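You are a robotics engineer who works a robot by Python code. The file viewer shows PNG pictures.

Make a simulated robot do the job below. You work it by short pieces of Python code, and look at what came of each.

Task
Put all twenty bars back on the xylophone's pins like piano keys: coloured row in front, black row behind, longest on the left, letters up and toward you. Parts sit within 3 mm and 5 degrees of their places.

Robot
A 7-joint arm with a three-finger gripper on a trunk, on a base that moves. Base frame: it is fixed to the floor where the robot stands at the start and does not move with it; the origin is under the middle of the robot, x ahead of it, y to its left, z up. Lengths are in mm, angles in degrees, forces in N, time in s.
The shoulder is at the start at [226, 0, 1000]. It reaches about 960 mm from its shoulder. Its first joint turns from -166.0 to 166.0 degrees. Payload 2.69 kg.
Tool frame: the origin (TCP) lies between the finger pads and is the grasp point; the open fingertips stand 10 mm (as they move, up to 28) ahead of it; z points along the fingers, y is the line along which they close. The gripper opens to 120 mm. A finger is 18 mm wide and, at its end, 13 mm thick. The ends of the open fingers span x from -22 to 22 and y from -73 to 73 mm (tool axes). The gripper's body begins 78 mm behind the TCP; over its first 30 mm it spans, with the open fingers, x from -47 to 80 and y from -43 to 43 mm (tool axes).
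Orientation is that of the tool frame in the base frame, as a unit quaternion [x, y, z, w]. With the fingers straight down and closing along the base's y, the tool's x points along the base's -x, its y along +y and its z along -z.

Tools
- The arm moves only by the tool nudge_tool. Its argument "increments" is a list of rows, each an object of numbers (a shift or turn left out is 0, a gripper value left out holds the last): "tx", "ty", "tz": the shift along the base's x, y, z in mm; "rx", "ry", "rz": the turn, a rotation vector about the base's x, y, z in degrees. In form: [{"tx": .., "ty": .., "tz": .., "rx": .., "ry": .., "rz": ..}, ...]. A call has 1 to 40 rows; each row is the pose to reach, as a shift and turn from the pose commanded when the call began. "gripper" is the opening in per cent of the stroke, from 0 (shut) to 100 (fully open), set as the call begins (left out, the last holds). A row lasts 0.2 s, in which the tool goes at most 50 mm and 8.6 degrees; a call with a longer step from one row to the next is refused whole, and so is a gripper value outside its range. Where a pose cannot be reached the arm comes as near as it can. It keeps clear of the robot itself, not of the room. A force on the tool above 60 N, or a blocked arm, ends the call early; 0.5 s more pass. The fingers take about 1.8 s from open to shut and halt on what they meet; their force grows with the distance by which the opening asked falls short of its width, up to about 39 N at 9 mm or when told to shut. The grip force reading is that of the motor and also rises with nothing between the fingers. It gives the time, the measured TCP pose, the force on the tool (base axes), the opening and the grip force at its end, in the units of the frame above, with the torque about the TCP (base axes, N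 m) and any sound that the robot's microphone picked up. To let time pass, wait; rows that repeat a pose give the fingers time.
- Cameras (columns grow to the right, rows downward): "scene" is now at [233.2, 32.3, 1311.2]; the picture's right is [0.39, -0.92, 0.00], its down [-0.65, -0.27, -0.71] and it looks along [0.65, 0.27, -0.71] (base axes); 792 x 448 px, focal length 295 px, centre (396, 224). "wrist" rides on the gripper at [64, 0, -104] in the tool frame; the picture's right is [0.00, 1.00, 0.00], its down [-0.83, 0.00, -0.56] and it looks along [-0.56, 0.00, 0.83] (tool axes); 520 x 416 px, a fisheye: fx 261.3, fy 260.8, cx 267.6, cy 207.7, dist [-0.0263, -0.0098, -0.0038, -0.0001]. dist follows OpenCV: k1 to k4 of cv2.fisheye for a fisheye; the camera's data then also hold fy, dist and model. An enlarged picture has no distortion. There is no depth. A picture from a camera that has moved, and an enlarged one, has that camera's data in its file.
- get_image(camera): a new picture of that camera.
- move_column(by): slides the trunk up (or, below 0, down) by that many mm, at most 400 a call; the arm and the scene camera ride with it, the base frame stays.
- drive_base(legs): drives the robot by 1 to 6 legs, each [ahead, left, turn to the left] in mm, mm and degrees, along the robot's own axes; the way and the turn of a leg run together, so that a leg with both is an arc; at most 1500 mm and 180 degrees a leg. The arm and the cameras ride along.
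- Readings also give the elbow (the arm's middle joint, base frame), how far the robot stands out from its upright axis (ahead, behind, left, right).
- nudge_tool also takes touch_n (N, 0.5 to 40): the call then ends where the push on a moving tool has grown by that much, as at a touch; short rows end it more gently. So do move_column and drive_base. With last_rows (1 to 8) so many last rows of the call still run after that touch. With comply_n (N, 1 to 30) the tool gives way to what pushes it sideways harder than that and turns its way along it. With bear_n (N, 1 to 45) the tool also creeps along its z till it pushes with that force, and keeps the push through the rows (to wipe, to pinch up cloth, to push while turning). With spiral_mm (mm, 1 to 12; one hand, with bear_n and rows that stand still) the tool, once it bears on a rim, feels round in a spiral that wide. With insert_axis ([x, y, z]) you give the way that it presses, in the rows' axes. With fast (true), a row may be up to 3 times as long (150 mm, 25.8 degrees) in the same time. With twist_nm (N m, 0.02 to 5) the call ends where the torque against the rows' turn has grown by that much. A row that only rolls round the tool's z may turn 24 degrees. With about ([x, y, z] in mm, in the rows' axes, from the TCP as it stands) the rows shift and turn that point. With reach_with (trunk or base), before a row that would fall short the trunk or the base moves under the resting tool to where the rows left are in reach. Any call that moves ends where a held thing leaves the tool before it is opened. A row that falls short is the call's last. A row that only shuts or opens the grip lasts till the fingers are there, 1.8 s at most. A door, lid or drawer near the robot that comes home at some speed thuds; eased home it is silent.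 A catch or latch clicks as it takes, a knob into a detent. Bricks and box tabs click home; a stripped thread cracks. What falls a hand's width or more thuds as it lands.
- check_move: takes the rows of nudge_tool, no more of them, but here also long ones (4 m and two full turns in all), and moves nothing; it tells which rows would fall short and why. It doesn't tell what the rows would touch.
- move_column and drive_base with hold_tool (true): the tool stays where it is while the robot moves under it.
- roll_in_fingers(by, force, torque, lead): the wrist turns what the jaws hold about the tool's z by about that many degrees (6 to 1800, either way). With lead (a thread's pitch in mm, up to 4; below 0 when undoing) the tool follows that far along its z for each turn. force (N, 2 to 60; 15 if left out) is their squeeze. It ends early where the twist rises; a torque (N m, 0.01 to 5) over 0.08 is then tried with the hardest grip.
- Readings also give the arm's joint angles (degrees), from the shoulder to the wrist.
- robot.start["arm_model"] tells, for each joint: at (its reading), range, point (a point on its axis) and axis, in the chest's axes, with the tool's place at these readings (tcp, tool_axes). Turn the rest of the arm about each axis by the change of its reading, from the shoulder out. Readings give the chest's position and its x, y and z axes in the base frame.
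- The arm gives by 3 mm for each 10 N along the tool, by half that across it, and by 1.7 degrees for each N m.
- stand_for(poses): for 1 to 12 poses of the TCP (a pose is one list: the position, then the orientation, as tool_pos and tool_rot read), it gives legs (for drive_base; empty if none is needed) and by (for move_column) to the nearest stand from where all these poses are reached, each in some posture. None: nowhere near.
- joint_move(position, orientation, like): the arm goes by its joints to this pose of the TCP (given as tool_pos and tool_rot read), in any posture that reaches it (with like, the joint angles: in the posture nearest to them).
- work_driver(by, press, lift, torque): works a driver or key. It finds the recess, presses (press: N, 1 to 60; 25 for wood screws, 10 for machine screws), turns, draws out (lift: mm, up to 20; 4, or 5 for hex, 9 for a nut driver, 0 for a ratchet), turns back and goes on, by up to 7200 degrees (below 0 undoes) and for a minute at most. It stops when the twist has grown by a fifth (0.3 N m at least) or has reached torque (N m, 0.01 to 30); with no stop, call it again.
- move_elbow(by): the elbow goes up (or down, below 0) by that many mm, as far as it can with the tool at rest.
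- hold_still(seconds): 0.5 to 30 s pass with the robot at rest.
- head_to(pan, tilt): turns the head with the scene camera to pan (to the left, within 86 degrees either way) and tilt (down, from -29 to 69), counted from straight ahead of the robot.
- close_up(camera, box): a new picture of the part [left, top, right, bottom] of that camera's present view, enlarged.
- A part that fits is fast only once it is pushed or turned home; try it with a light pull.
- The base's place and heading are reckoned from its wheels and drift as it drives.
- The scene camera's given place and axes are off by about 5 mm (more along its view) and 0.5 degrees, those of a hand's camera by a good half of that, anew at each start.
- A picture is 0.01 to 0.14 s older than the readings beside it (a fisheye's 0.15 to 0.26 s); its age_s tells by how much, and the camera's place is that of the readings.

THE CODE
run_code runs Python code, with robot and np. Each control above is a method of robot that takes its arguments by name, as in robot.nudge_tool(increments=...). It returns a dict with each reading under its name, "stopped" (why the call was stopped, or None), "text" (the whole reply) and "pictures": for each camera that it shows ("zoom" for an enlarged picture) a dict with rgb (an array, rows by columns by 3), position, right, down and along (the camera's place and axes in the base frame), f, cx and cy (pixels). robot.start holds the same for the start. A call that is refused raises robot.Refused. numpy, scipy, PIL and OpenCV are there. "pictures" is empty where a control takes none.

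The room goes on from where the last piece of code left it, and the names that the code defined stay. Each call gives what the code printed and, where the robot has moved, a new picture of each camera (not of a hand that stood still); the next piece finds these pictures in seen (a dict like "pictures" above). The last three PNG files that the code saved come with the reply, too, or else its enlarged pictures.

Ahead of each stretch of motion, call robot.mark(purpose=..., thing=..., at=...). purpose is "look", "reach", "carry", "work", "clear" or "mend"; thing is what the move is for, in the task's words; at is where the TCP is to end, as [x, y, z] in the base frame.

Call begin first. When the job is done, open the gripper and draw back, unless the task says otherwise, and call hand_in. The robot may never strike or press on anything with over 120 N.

Request:
begin()

```text
The code runs in /workdir/runs/start0.
time: 0.0
tool_pos: [464.3, -207.2, 995.1]
tool_rot: [0.0, 1.0, 0.0, 0.0]
contact_force: [-0.5, 0.5, 0.6]
moment: [-0.03, 0.0, 0.0]
gripper_width: 120.0
grip_force: 0.0
joint angles: [103.1, 97.9, -53.3, 125.8, 119.9, -113.6, 31.7]
elbow: [171.8, -351.2, 1069.2]
trunk travel left (down, up): [-577.0, 36.0]
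robot x, y, heading: [-2.7, 0.6, 0.2]
stands out: [515.0, 306.0, 306.0, 424.0]
chest position: [126.6, 1.0, 1000.0]
chest axes: [[1.0, 0.0, 0.0], [0.0, 1.0, 0.0], [0.0, 0.0, 1.0]]
head pan, tilt: [22.7, 45.1]
at 0 s; pictures: scene, wrist
```

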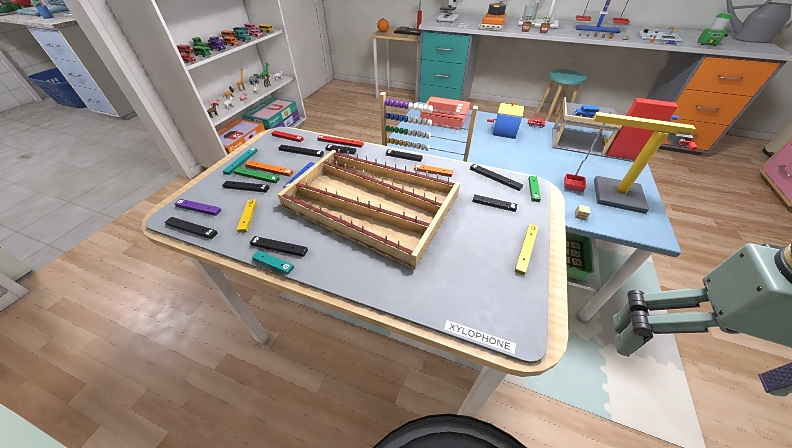

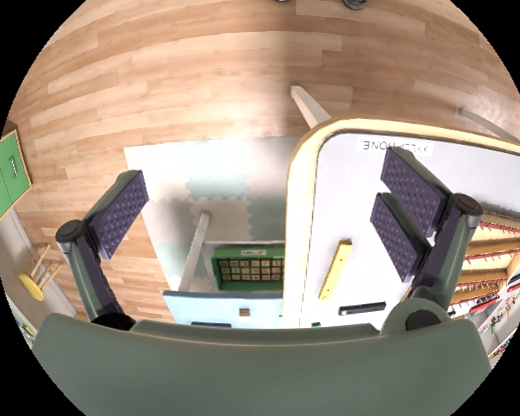

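```python
print({k:(v if k not in('pictures','text') else None) for k,v in robot.start.items()})
for k,p in robot.start['pictures'].items():
    print(k,{a:b for a,b in p.items() if a!='rgb'})
from PIL import Image
import cv2
def sv(p,name): Image.fromarray(p['rgb']).save(name)
r=robot.close_up(camera='scene',box=[130,110,360,290]); z1=r['pictures']['zoom']; print(z1['rgb'].shape,{a:b for a,b in z1.items() if a!='rgb'})
r=robot.close_up(camera='scene',box=[260,120,490,280]); z2=r['pictures']['zoom']
r=robot.close_up(camera='scene',box=[380,130,580,290]); z3=r['pictures']['zoom']
print(r['text'])
```

```text
{'stopped': None, 'text': None, 'time': 0.0, 'tool_pos': [464.3, -207.2, 995.1], 'tool_rot': [0.0, 1.0, 0.0, 0.0], 'contact_force': [-0.5, 0.5, 0.6], 'moment': [-0.03, 0.0, 0.0], 'gripper_width': 120.0, 'grip_force': 0.0, 'joint angles': [103.1, 97.9, -53.3, 125.8, 119.9, -113.6, 31.7], 'elbow': [171.8, -351.2, 1069.2], 'trunk travel left (down, up)': [-577.0, 36.0], 'robot x, y, heading': [-2.7, 0.6, 0.2], 'stands out': [515.0, 306.0, 306.0, 424.0], 'chest position': [126.6, 1.0, 1000.0], 'chest axes': [[1.0, 0.0, 0.0], [0.0, 1.0, 0.0], [0.0, 0.0, 1.0]], 'head pan, tilt': [22.7, 45.1], 'pictures': None, 'arm_model': {'at': [103.08, 97.86, -53.32, 125.78, 119.93, -113.59, 31.73], 'range': [[-164.0, 164.0], [-66.0, 124.0], [-147.0, 147.0], [2.0, 147.0], [-164.0, 164.0], [-115.0, 115.0], [-172.0, 172.0]], 'point': [[100.0, 0.0, 100.0], [100.0, 0.0, 0.0], [75.8, -104.2, 14.8], [47.5, -351.0, 70.1], [147.4, -325.2, 132.3], [338.3, -207.4, 230.3], [338.3, -207.4, 160.3]], 'axis': [[0.0, 0.0, -1.0], [-0.974, 0.2263, 0.0], [-0.2242, -0.9649, 0.1367], [-0.5571, 0.242, 0.7944], [0.7798, 0.4814, 0.4002], [0.5255, -0.8508, -0.0004], [-0.0002, 0.0004, -1.0]], 'slides': [False, False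, False, False, False, False, False], 'tcp': [338.3, -207.3, -5.1], 'tool_axes': [[-1.0, 0.0005, 0.0002], [0.0005, 1.0, 0.0004], [-0.0002, 0.0004, -1.0]]}}
scene {'position': array([ 233.2,   32.3, 1311.2]), 'right': array([ 0.3862, -0.9224,  0.    ]), 'down': array([-0.6539, -0.2738, -0.7053]), 'along': array([ 0.6506,  0.2724, -0.7089]), 'f': 295.3, 'cx': 396.0, 'cy': 224.0, 'age_s': 0.032}
wrist {'position': array([ 401.4, -207.2, 1097.8]), 'right': array([-3.3e-03,  1.0e+00,  8.0e-04]), 'down': array([0.8313, 0.0023, 0.5558]), 'along': array([ 0.5557,  0.0025, -0.8313]), 'f': 261.3, 'cx': 267.6, 'cy': 207.7, 'fy': 260.8, 'dist': array([-0.0263, -0.0098, -0.0038, -0.0001]), 'model': 'fisheye', 'age_s': 0.193}
(448, 792, 3) {'position': array([ 233.2,   32.3, 1311.2]), 'right': array([ 0.3862, -0.9224,  0.    ]), 'down': array([-0.6539, -0.2738, -0.7053]), 'along': array([ 0.6506,  0.2724, -0.7089]), 'f': 735.0, 'cx': 771.8, 'cy': 283.7, 'age_s': 0.032}
2.80 times; it has an f, cx and cy of its own
at 0 s; pictures: 002_zoom.png, 003_zoom.png, 004_zoom.png
```

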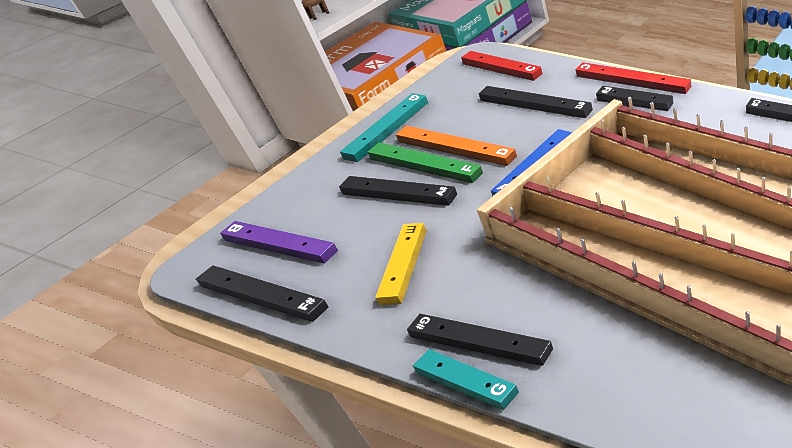

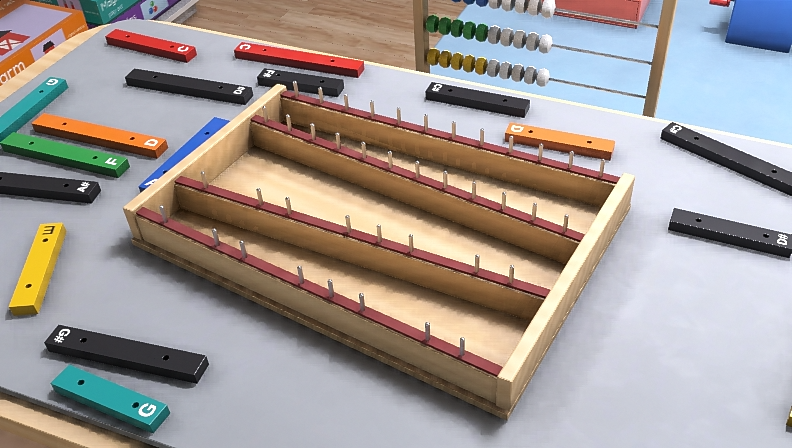

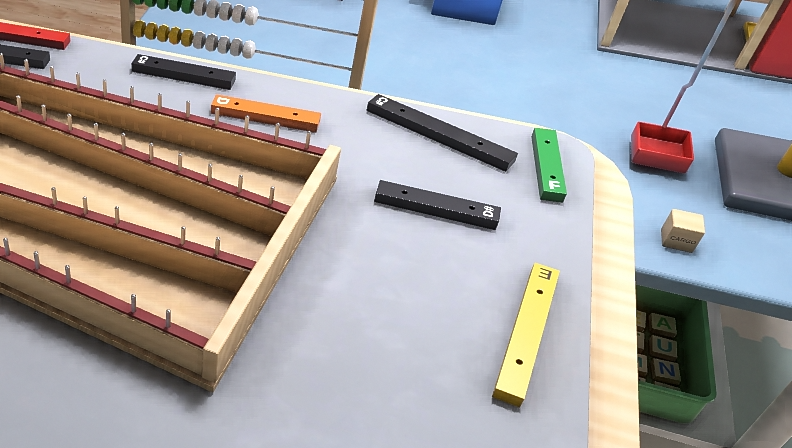

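```python
import os, pickle
from scipy.spatial.transform import Rotation as Rot
from scipy.optimize import least_squares
def camR(p): return np.array([p['right'],p['down'],p['along']],float)  # rows
def ray(p,u,v):
    u=np.asarray(u,float); v=np.asarray(v,float)
    x=(u-p['cx'])/p['f']; y=(v-p['cy'])/p.get('fy',p['f'])
    if p.get('model')=='fisheye':
        td=np.hypot(x,y); k=p['dist']; t=td.copy()
        for _ in range(20):
            t=td/(1+k[0]*t**2+k[1]*t**4+k[2]*t**6+k[3]*t**8)
        s=np.sin(t)/np.maximum(td,1e-9)
        d=np.stack([x*s,y*s,np.cos(t)],-1)
    else:
        d=np.stack([x,y,np.ones_like(x)],-1)
    d=d@camR(p)
    return d/np.linalg.norm(d,axis=-1,keepdims=True)
def proj(p,X):
    c=(np.asarray(X,float)-p['position'])@camR(p).T
    if p.get('model')=='fisheye':
        r=np.hypot(c[...,0],c[...,1]); t=np.arctan2(r,c[...,2]); k=p['dist']
        td=t*(1+k[0]*t**2+k[1]*t**4+k[2]*t**6+k[3]*t**8); s=td/np.maximum(r,1e-9)
        x=c[...,0]*s; y=c[...,1]*s
    else:
        x=c[...,0]/c[...,2]; y=c[...,1]/c[...,2]
    return np.stack([x*p['f']+p['cx'],y*p.get('fy',p['f'])+p['cy']],-1)
def onz(p,u,v,z):
    d=ray(p,u,v); t=(z-p['position'][2])/d[...,2]
    return p['position']+d*np.asarray(t)[...,None]
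def tri(obs):
    A=np.zeros((3,3));b=np.zeros(3)
    for p,u,v in obs:
        d=ray(p,u,v);M=np.eye(3)-np.outer(d,d);A+=M;b+=M@p['position']
    X=np.linalg.solve(A,b)
    return X,[float(np.linalg.norm(np.cross(X-p['position'],ray(p,u,v)))) for p,u,v in obs]
def meta(p): return {a:b for a,b in p.items() if a!='rgb'}
r=robot.close_up(camera='scene',box=[462,210,594,284.67]); za=r['pictures']['zoom']; print(r['text'],meta(za))
r=robot.close_up(camera='wrist',box=[290,225,400,330]); zb=r['pictures']['zoom']; print(r['text'],meta(zb),zb['rgb'].shape)
print(os.getcwd(),os.listdir('.'))
```

```text
6.00 times; it has an f, cx and cy of its own {'position': array([ 233.2,   32.3, 1311.2]), 'right': array([ 0.3862, -0.9224,  0.    ]), 'down': array([-0.6539, -0.2738, -0.7053]), 'along': array([ 0.6506,  0.2724, -0.7089]), 'f': 1771.0, 'cx': -395.6, 'cy': 84.0, 'age_s': 0.032}
3.73 times; it has an f, cx and cy of its own {'position': array([ 401.4, -207.2, 1097.8]), 'right': array([-3.3e-03,  1.0e+00,  8.0e-04]), 'down': array([0.8313, 0.0023, 0.5558]), 'along': array([ 0.5557,  0.0025, -0.8313]), 'f': 973.7, 'cx': -83.8, 'cy': -51.9, 'age_s': 0.193} (520, 520, 3)
/workdir/runs/start0 ['now.json', '.link', '.new', '.mark', '.shown', 'printed.txt', 'pics']
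at 0 s; pictures: 005_zoom.png, 006_zoom.png
```

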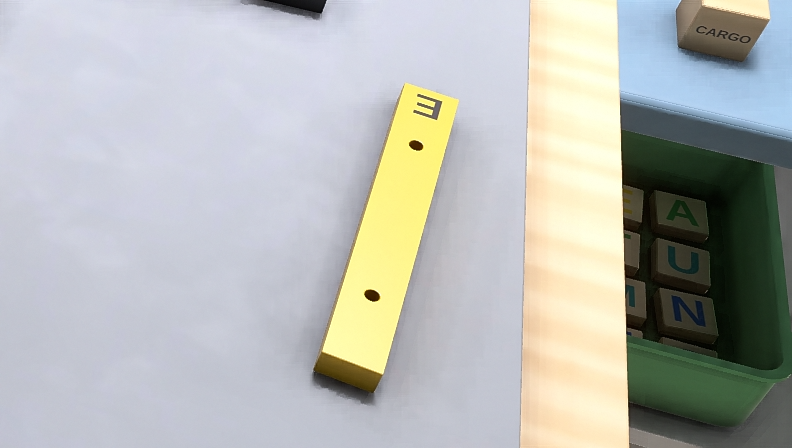

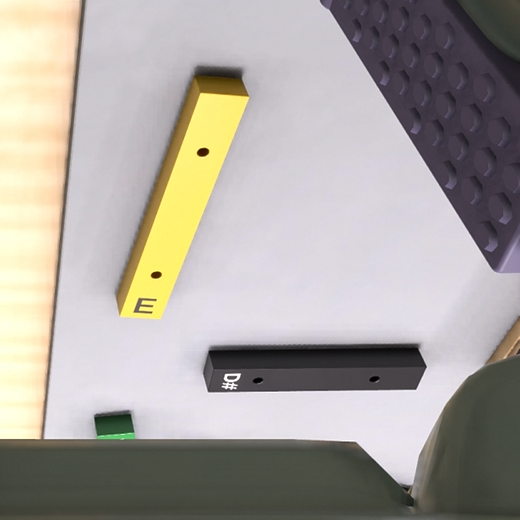

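```python
h1=tri([(za,416,145.5),(zb,156,275)]);h2=tri([(za,372,295.5),(zb,203,152.3)]);print(h1,h2,np.linalg.norm(h1[0]-h2[0]))
def mosaic(cam,box,step=(126,70)):
    tiles=[]
    y=box[1]
    while y<box[3]:
        x=box[0]
        while x<box[2]:
            r=robot.close_up(camera=cam,box=[x,y,x+132,y+74.67]); tiles.append(r['pictures']['zoom']); x+=step[0]
        y+=step[1]
    return tiles
T0=mosaic('scene',[136,116,580,380])
print(len(T0))
def ortho(tiles,xr,yr,z,res):
    xs=np.arange(xr[1],xr[0],-res); ys=np.arange(yr[1],yr[0],-res)
    X=np.stack(np.meshgrid(xs,ys,indexing='ij')+[np.full((len(xs),len(ys)),z)],-1) if isinstance(np.meshgrid(xs,ys),list) else np.stack(list(np.meshgrid(xs,ys,indexing='ij'))+[np.full((len(xs),len(ys)),z)],-1)
    out=np.zeros(X.shape,np.uint8); best=np.zeros(X.shape[:2])-1
    for p in tiles:
        uv=proj(p,X).astype(np.float32); H,W=p['rgb'].shape[:2]
        m=np.minimum(np.minimum(uv[...,0],W-1-uv[...,0]),np.minimum(uv[...,1],H-1-uv[...,1]))
        m[((X-p['position'])@p['along'])<=0]=-1
        im=cv2.remap(p['rgb'],uv[...,0],uv[...,1],cv2.INTER_LINEAR)
        s=(m>best)&(m>=0); out[s]=im[s]; best[s]=m[s]
    return out
zt=(h1[0][2]+h2[0][2])/2
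o=ortho(T0,(350,1150),(-150,950),zt,0.7)
Image.fromarray(o).save('o.png'); print(o.shape)
```

```text
(array([816.44797283, -83.42614828, 778.35414637]), [1.0573192225482397, 1.0573192225482662]) (array([727.25015776, -74.65691332, 779.99513376]), [1.1044824402741746, 1.104482440274417]) 89.64286103603158
16
(1143, 1572, 3)
at 0 s; pictures: o.png
```

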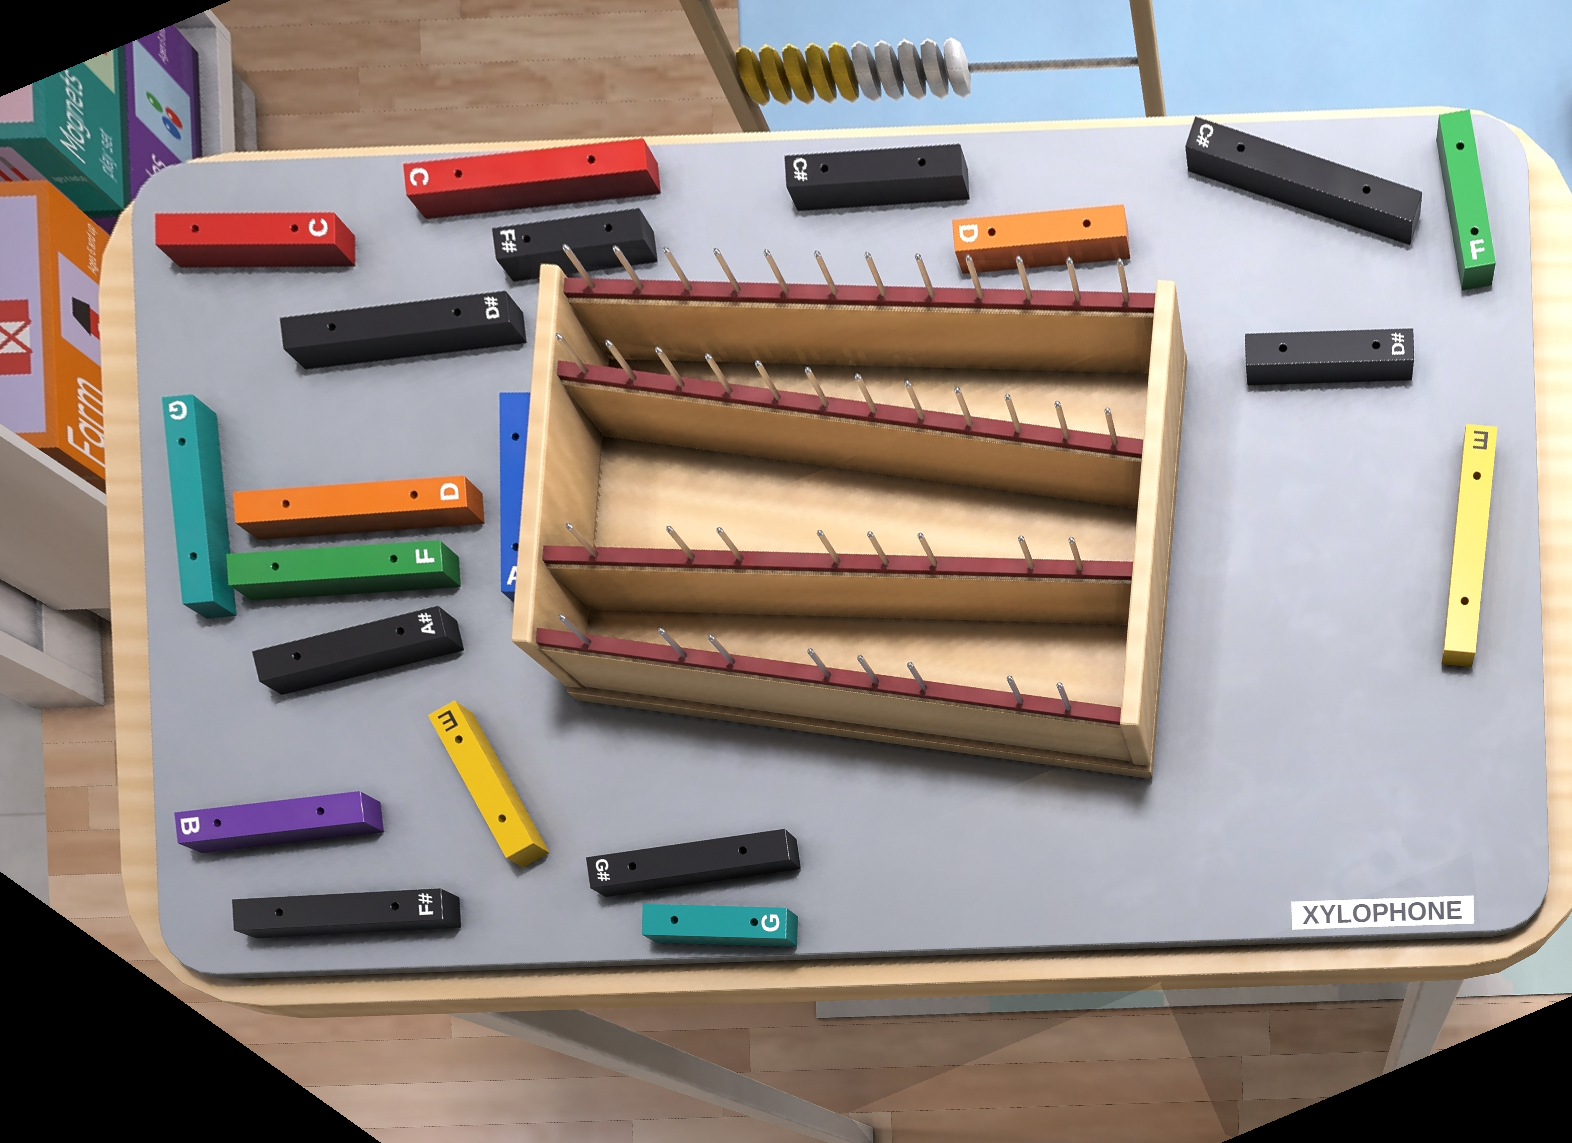

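```python
AM=robot.start['arm_model']
Q0=np.array(AM['at']);PT=np.array(AM['point']);AX=np.array(AM['axis']);AX/=np.linalg.norm(AX,axis=1)[:,None];RG=np.array(AM['range'])
def fk(q):
    R=np.eye(3);t=np.zeros(3);pts=[];axs=[]
    for i in range(7):
        pts.append(R@PT[i]+t);axs.append(R@AX[i])
        Ri=Rot.from_rotvec(AX[i]*np.radians(q[i]-Q0[i])).as_matrix()
        t=t+R@(PT[i]-Ri@PT[i]);R=R@Ri
    return R@np.array(AM['tcp'])+t,R@np.array(AM['tool_axes']).T,np.array(pts),np.array(axs)
np.set_printoptions(precision=2,suppress=True,linewidth=160)
p,R,pts,axs=fk(np.zeros(7));print(p,R,pts,axs,sep='\n')
# bars: letter-end hole, other hole (map pixels)
px={'C2':[(294,228),(195,229)],'C1':[(458,174),(591,159)],'F#2':[(527,238),(608,228)],'C#2':[(824,168),(921,162)],'D2':[(991,232),(1087,223)],
'C#1':[(1241,148),(1366,189)],'F2':[(1474,231),(1460,146)],'D#2':[(1376,345),(1283,348)],'E1':[(1477,476),(1465,601)],'D#1':[(457,312),(331,327)],
'G1':[(182,441),(193,556)],'D1':[(414,495),(286,504)],'F1':[(394,559),(275,566)],'A#1':[(400,631),(297,656)],'A1':[(515,547),(515,437)],'E2':[(459,739),(502,818)],
'B1':[(217,823),(320,811)],'F#1':[(395,906),(279,912)],'G#1':[(632,866),(743,850)],'G2':[(754,922),(674,920)]}
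bars0={k:np.array([[1150-0.7*v,950-0.7*u] for u,v in a]) for k,a in px.items()}
for k,h in sorted(bars0.items(),key=lambda kv:-np.linalg.norm(kv[1][0]-kv[1][1])):
    d=h[0]-h[1];print(k,h.mean(0),round(np.linalg.norm(d),1),round(np.degrees(np.arctan2(d[1],d[0])),1))
S0=robot.start['pictures']['scene']
print('legs',onz(S0,265,340,0),onz(S0,470,410,0), 'base rim',[onz(S0,u,v,300) for u,v in [(375,447),(440,415),(530,447)]])
print('edge',[onz(S0,u,v,760) for u,v in [(200,258),(350,314),(500,367)]])
o=ortho(T0,(550,1000),(80,600),822,0.35);Image.fromarray(o).save('o.png')
```

```text
[ 100.08    0.01 -955.44]
[[-1.  0. -0.]
 [ 0.  1.  0.]
 [ 0.  0. -1.]]
[[ 100.      0.    100.  ]
 [ 100.      0.      0.  ]
 [ 100.03    0.01 -107.99]
 [ 135.28    0.03 -360.04]
 [ 100.05    0.03 -475.25]
 [ 100.06   -0.02 -720.04]
 [ 100.06   -0.04 -790.04]]
[[ 0.  0. -1.]
 [-0. -1.  0.]
 [-0. -0. -1.]
 [-0. -1.  0.]
 [-0. -0. -1.]
 [-0. -1. -0.]
 [-0.  0. -1.]]
C1 [1033.45  582.85] 93.7 96.4
C#1 [1032.05   37.55] 92.1 71.8
D1 [800.35 705.  ] 89.8 -86.0
D#1 [926.35 674.2 ] 88.8 -83.2
E1 [773.05 -79.7 ] 87.9 -5.5
F1 [756.25 715.85] 83.4 -86.6
F#1 [513.7 714.1] 81.3 -87.0
G1 [801.05 818.75] 80.9 5.5
G#1 [549.4  468.75] 78.5 98.2
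A1 [805.6 589.5] 77.0 180.0
A#1 [699.55 706.05] 74.2 -76.4
B1 [578.1  762.05] 72.6 96.6
C2 [990.05 778.85] 69.3 -89.4
C#2 [1034.5   339.25] 68.0 93.5
D2 [990.75 222.7 ] 67.5 95.4
D#2 [907.45  19.35] 65.1 -88.2
E2 [605.05 613.65] 63.0 28.6
F2 [1018.05  -76.9 ] 60.3 -170.6
F#2 [986.9  552.75] 57.1 97.0
G2 [505.3 450.2] 56.0 -91.4
legs [528.98 795.7    0.  ] [ 614.69 -116.89    0.  ] base rim [array([338.54, 139.19, 300.  ]), array([480.73,  -4.27, 300.  ]), array([ 503.65, -255.15,  300.  ])]
edge [array([455.73, 627.45, 760.  ]), array([466.57, 230.76, 760.  ]), array([479.8, -64.8, 760. ])]
at 0 s; pictures: o.png
```

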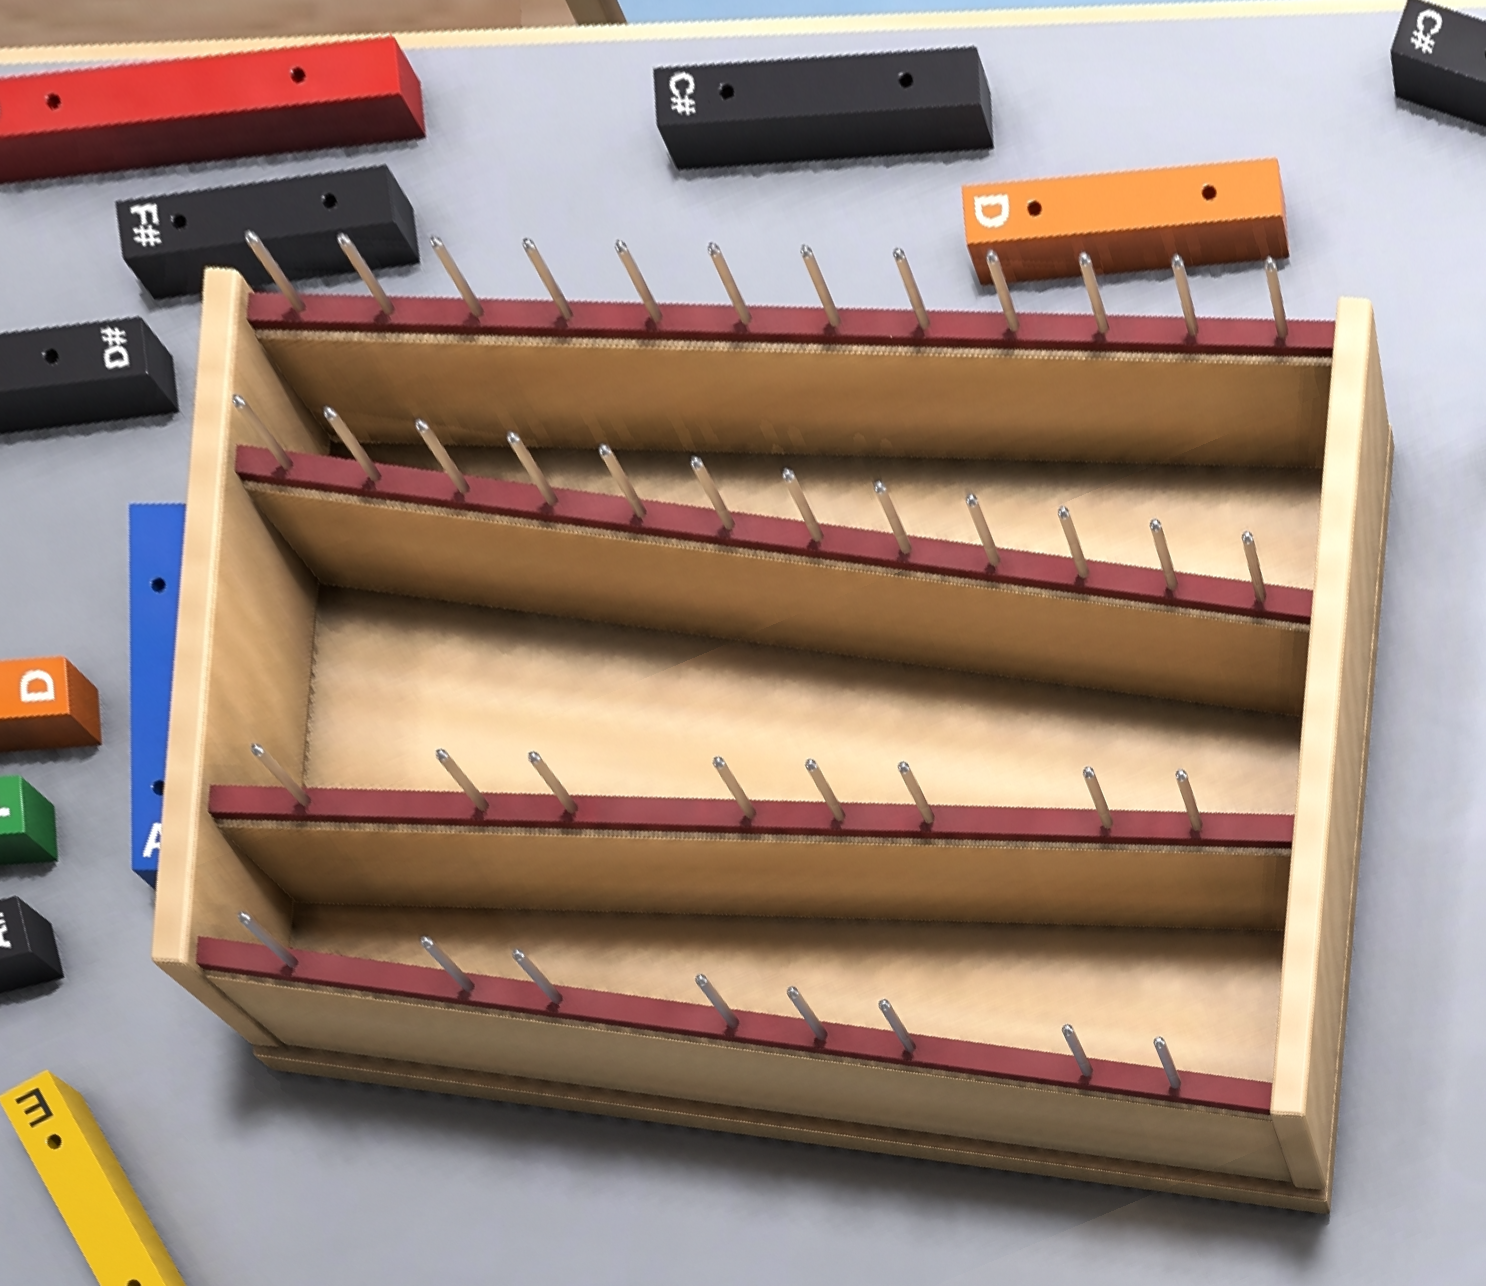

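```python
robot.mark(purpose='reach',thing='yellow long E bar',at=[617,-17,995])
r=robot.drive_base(legs=[[152,190,0]])
print(r['text'])
```

```text
time: 2.2
tool_pos: [615.7, -17.5, 994.1]
tool_rot: [0.001, 1.0, 0.0, 0.0]
contact_force: [0.1, 0.0, 0.2]
moment: [0.02, -0.03, -0.01]
gripper_width: 120.0
grip_force: 0.1
joint angles: [103.1, 97.9, -53.3, 125.8, 119.9, -113.6, 31.7]
elbow: [324.3, -161.2, 1068.6]
trunk travel left (down, up): [-577.0, 36.0]
robot x, y, heading: [153.4, 190.9, -0.2]
stands out: [515.0, 306.0, 306.0, 424.0]
chest position: [277.7, 192.1, 1000.8]
chest axes: [[1.0, -0.0027, 0.0], [0.0027, 1.0, 0.0001], [0.0, -0.0001, 1.0]]
head pan, tilt: [22.7, 45.1]
at 2 s; pictures: scene, wrist
```

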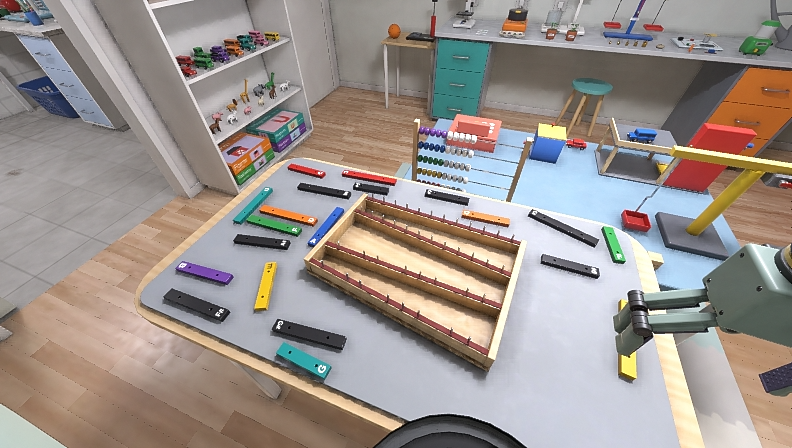

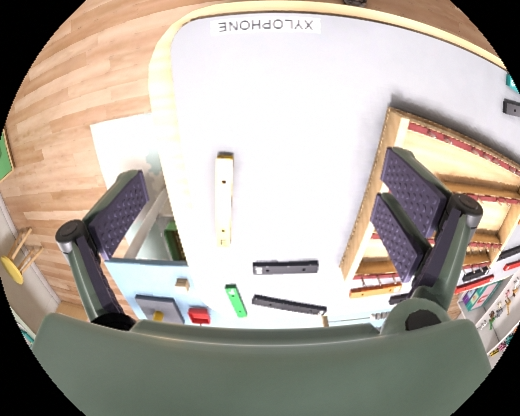

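```python
S1=seen['scene'];W1=seen['wrist'];st1=r
print(meta(S1),meta(W1))
T1=mosaic('scene',[150,150,640,390])
o=ortho(T1,(450,1100),(-150,900),779,0.65);Image.fromarray(o).save('o.png')
o=ortho(T1,(550,1000),(80,600),820,0.35);Image.fromarray(o).save('o2.png')
```

```text
{'position': array([ 384.9,  222.9, 1311.3]), 'right': array([ 0.38, -0.92, -0.  ]), 'down': array([-0.65, -0.27, -0.71]), 'along': array([ 0.65,  0.27, -0.71]), 'f': 295.3, 'cx': 396.0, 'cy': 224.0, 'age_s': 0.034} {'position': array([ 552. ,  -17.3, 1097.8]), 'right': array([-0.,  1., -0.]), 'down': array([0.83, 0.  , 0.56]), 'along': array([ 0.56, -0.  , -0.83]), 'f': 261.3, 'cx': 267.6, 'cy': 207.7, 'fy': 260.8, 'dist': array([-0.03, -0.01, -0.  , -0.  ]), 'model': 'fisheye', 'age_s': 0.194}
at 2 s; pictures: o.png, o2.png
```

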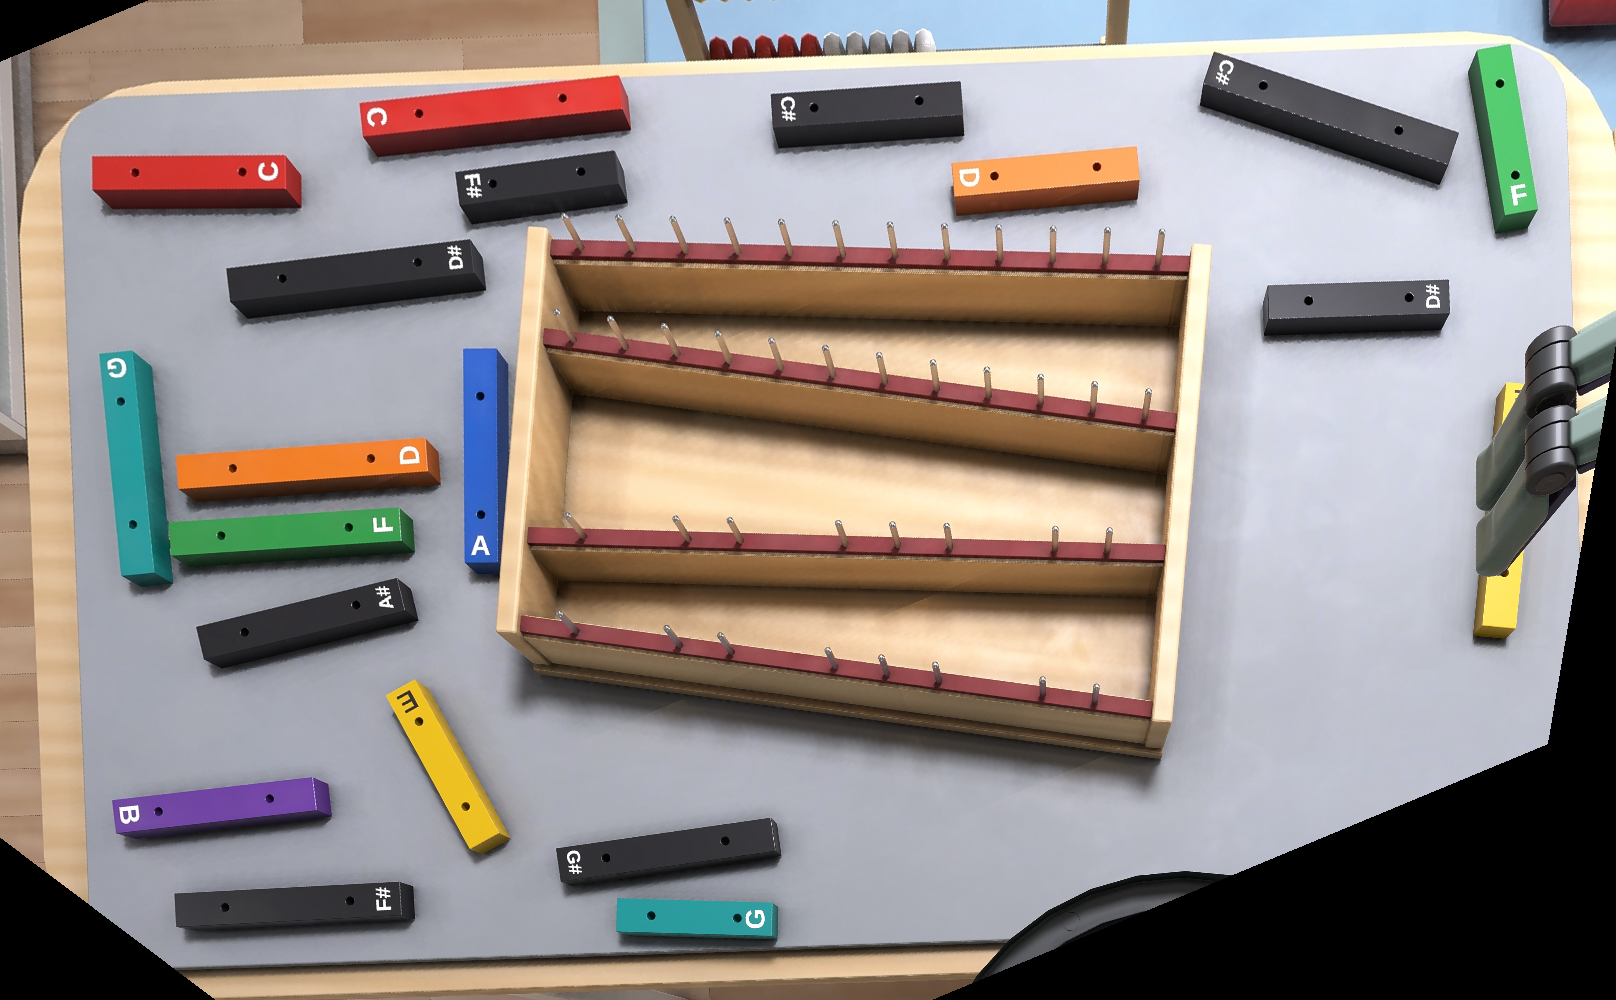

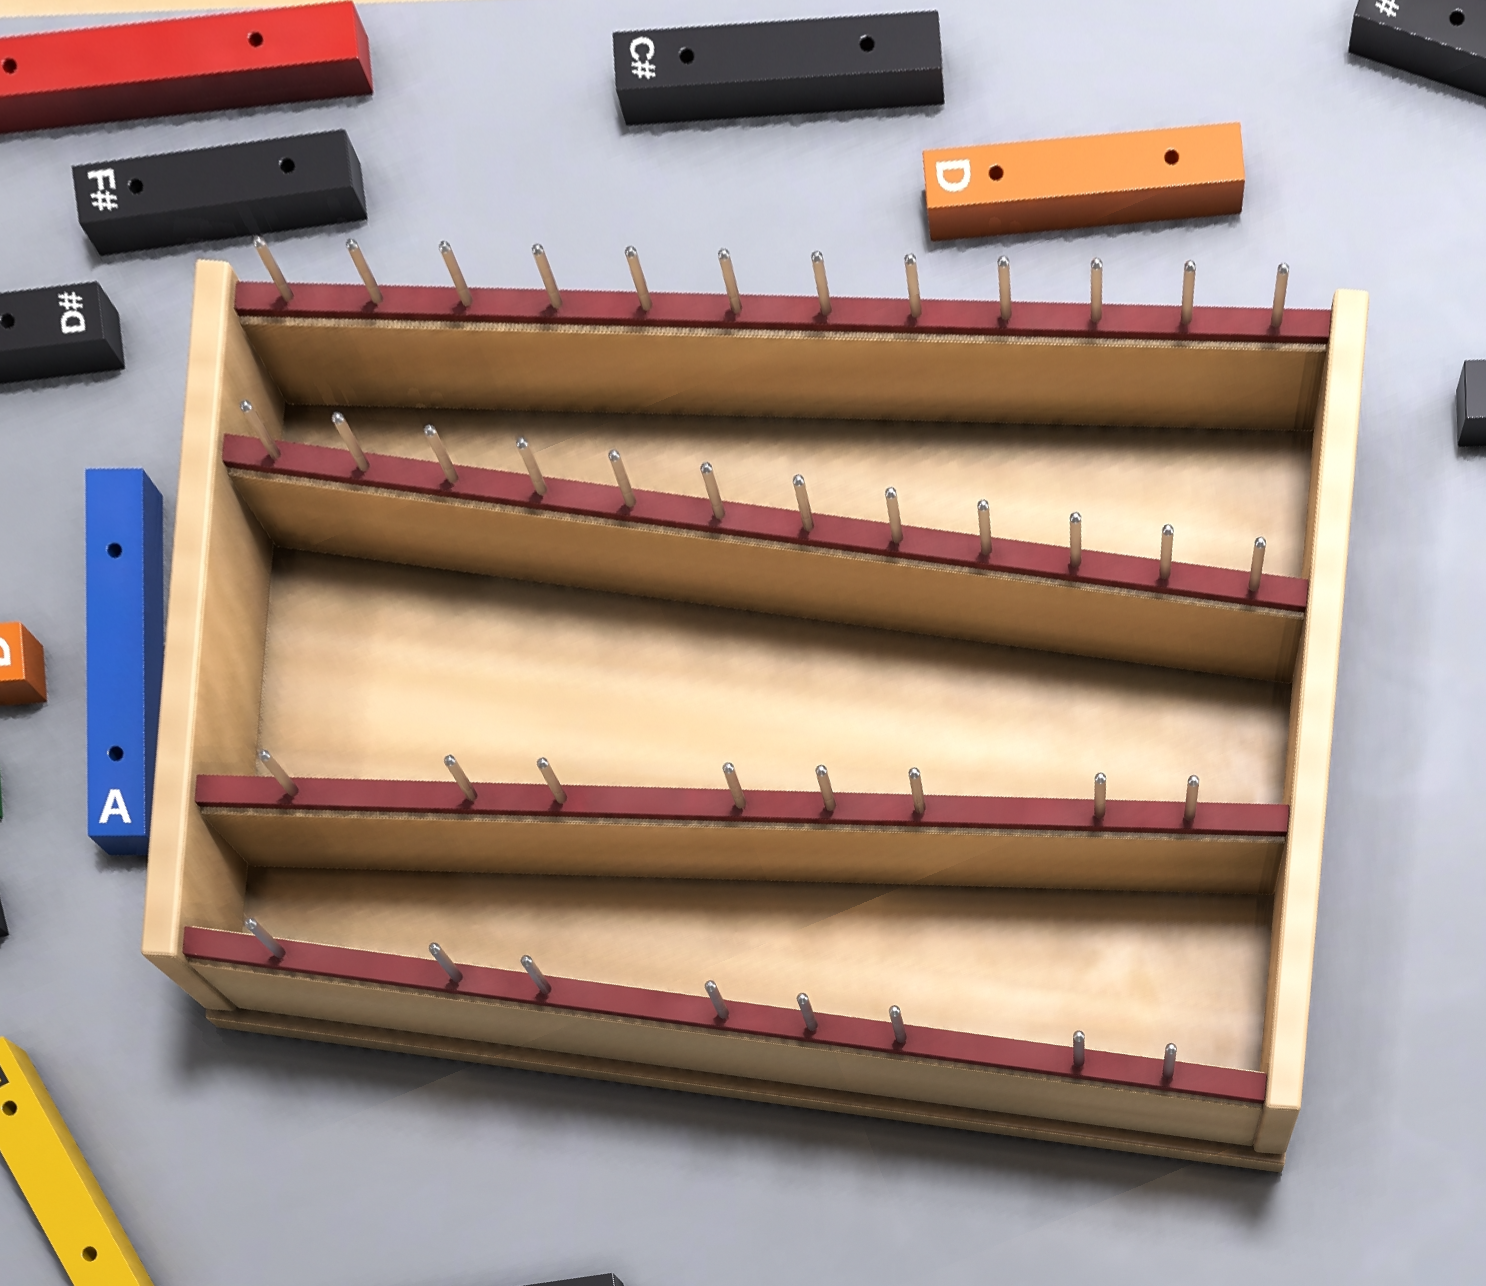

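```python
from scipy.ndimage import gaussian_filter, map_coordinates
def sample(tiles,X):
    out=np.zeros(X.shape,np.float32); best=np.zeros(X.shape[:-1])-1
    c=X.reshape(-1,3).mean(0)
    # prefer one tile for the whole patch
    sc=[]
    for p in tiles:
        uv=proj(p,c);H,W=p['rgb'].shape[:2]
        sc.append(min(uv[0],W-uv[0],uv[1],H-uv[1]) if (c-p['position'])@p['along']>0 else -1e9)
    done=np.zeros(X.shape[:-1],bool)
    for i in np.argsort(sc)[::-1][:4]:
        p=tiles[i];uv=(proj(p,X)-0.5).astype(np.float32);H,W=p['rgb'].shape[:2]
        ok=(uv[...,0]>=0)&(uv[...,0]<=W-1)&(uv[...,1]>=0)&(uv[...,1]<=H-1)&~done
        if ok.any():
            im=cv2.remap(p['rgb'],uv[...,0],uv[...,1],cv2.INTER_LINEAR);out[ok]=im[ok];done|=ok
        if done.all():break
    return out,done.mean()
def peak(S):
    i,j=np.unravel_index(np.argmax(S),S.shape);di=dj=0
    if 0<i<S.shape[0]-1: di=0.5*(S[i-1,j]-S[i+1,j])/(S[i-1,j]-2*S[i,j]+S[i+1,j]-1e-12)
    if 0<j<S.shape[1]-1: dj=0.5*(S[i,j-1]-S[i,j+1])/(S[i,j-1]-2*S[i,j]+S[i,j+1]-1e-12)
    return i+di,j+dj,S[i,j]
def find_hole(tiles,P,search=4,rad=2.5,res=0.1,ex=np.array([-1.,0,0]),ey=np.array([0,-1.,0]),sig=2):
    n=int((search+rad+2)/res);g=np.arange(-n,n+1)*res
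    X=np.asarray(P,float)+g[:,None,None]*ex+g[None,:,None]*ey
    im,cov=sample(tiles,X)
    L=np.log(im.mean(-1)+12);gy=gaussian_filter(L,sig,order=(1,0));gx=gaussian_filter(L,sig,order=(0,1))
    m=int(search/res);S=np.zeros((2*m+1,2*m+1))
    for a in np.arange(48)*2*np.pi/48:
        G=gy*np.sin(a)+gx*np.cos(a);G=np.sign(G)*np.sqrt(np.abs(G))
        M=np.float32([[1,0,n-m+rad/res*np.cos(a)],[0,1,n-m+rad/res*np.sin(a)]])
        S+=cv2.warpAffine(G.astype(np.float32),M,(2*m+1,2*m+1),flags=cv2.INTER_LINEAR|cv2.WARP_INVERSE_MAP)
    i,j,s=peak(S/48)
    Q=np.asarray(P,float)+(i-m)*res*ex+(j-m)*res*ey
    vis=np.clip(im,0,255).astype(np.uint8).copy();cv2.circle(vis,(int(round((j-m+n)*16)),int(round((i-m+n)*16))),int(rad/res*16),(0,255,0),1,cv2.LINE_AA,4)
    return Q,s,vis
def find_pin(tiles,P,search=3,rad=1.75,L=10,res=0.1,sig=1.8,up=np.array([0,0,1.])):
    C=tiles[0]['position'];P=np.asarray(P,float);a=P-C;a/=np.linalg.norm(a)
    ex=-(up-a*(up@a));sn=np.linalg.norm(ex);ex/=sn;ey=np.cross(ex,a)
    n=int((search+rad+1.5)/res);l=L*sn;nl=int(l/res)
    X=P+(np.arange(-n,n+nl+1)*res)[:,None,None]*ex+(np.arange(-n,n+1)*res)[None,:,None]*ey
    im,cov=sample(tiles,X)
    gy=gaussian_filter(im,(sig,sig,0),order=(1,0,0));gx=gaussian_filter(im,(sig,sig,0),order=(0,1,0))
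    m=int(search/res);S=np.zeros((2*m+1,2*m+1))
    pts=[(rad*np.cos(t),-rad*np.sin(t),np.cos(t),-np.sin(t),1.) for t in np.linspace(0,np.pi,17)]
    pts+=[(s*rad,y,s,0,1.) for s in(-1,1) for y in np.linspace(0.3,max(l,0.4),8)]
    for x,y,nx,ny,w in pts:
        G=np.sqrt(np.maximum(np.linalg.norm(gx*nx+gy*ny,axis=-1)-0.7*np.linalg.norm(-gx*ny+gy*nx,axis=-1),0))
        M=np.float32([[1,0,n-m+x/res],[0,1,n-m+y/res]])
        S+=w*cv2.warpAffine(G.astype(np.float32),M,(2*m+1,2*m+1),flags=cv2.INTER_LINEAR|cv2.WARP_INVERSE_MAP)
    i,j,s=peak(gaussian_filter(S/len(pts),0.8))
    Q=P+(i-m)*res*ex+(j-m)*res*ey
    vis=np.clip(im,0,255).astype(np.uint8).copy();cv2.circle(vis,(int(round((j-m+n)*16)),int(round((i-m+n)*16))),int(rad/res*16),(0,255,0),1,cv2.LINE_AA,4)
    return Q,s*(cov>0.98),vis
def sheet(ims,name,cols=12):
    h=max(i.shape[0] for i in ims);w=max(i.shape[1] for i in ims);rows=(len(ims)+cols-1)//cols
    o=np.zeros((rows*(h+2),cols*(w+2),3),np.uint8)
    for k,i in enumerate(ims): o[k//cols*(h+2):k//cols*(h+2)+i.shape[0],k%cols*(w+2):k%cols*(w+2)+i.shape[1]]=i
    Image.fromarray(o).save(name)
H0={};H1={};ims=[]
for k,h in bars0.items():
    for j in(0,1):
        Q,s,v=find_hole(T0,[*h[j],779],search=2);H0[k,j]=Q;ims.append(v)
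        if k!='E1':
            Q,s,v=find_hole(T1,[*h[j],779],search=4);H1[k,j]=Q;ims.append(v)
sheet(ims,'h.png',13)
# pin tips, clicked in second map (z=820 plane)
tips1=[[(1283,269),(1190,266),(1097,263),(1004,261),(910,259),(817,256),(724,254),(631,251),(538,249),(445,246),(352,244),(259,242)],
[(1260,542),(1168,530),(1076,518),(983,505),(891,493),(799,480),(707,468),(614,455),(522,443),(430,431),(338,418),(246,406)],
[(1194,780),(1101,778),(915,773),(822,770),(729,768),(543,763),(450,760),(264,755)],
[(1171,1048),(1079,1036),(895,1011),(803,998),(711,986),(527,961),(435,948),(251,923)]]
P1=[];ims=[]
for row in tips1:
    for u,v in row:
        X=np.array([1000-0.35*v,600-0.35*u,820]);C=T1[0]['position'];X=C+(X-C)*(C[2]-838)/(C[2]-820)
        Q,s,vis=find_pin(T1,X,search=1.5);P1.append(Q);ims.append(vis)
for X in P1[:]:
    pass
sheet(ims,'p.png',12)
```

```text
at 2 s; pictures: p.png
```

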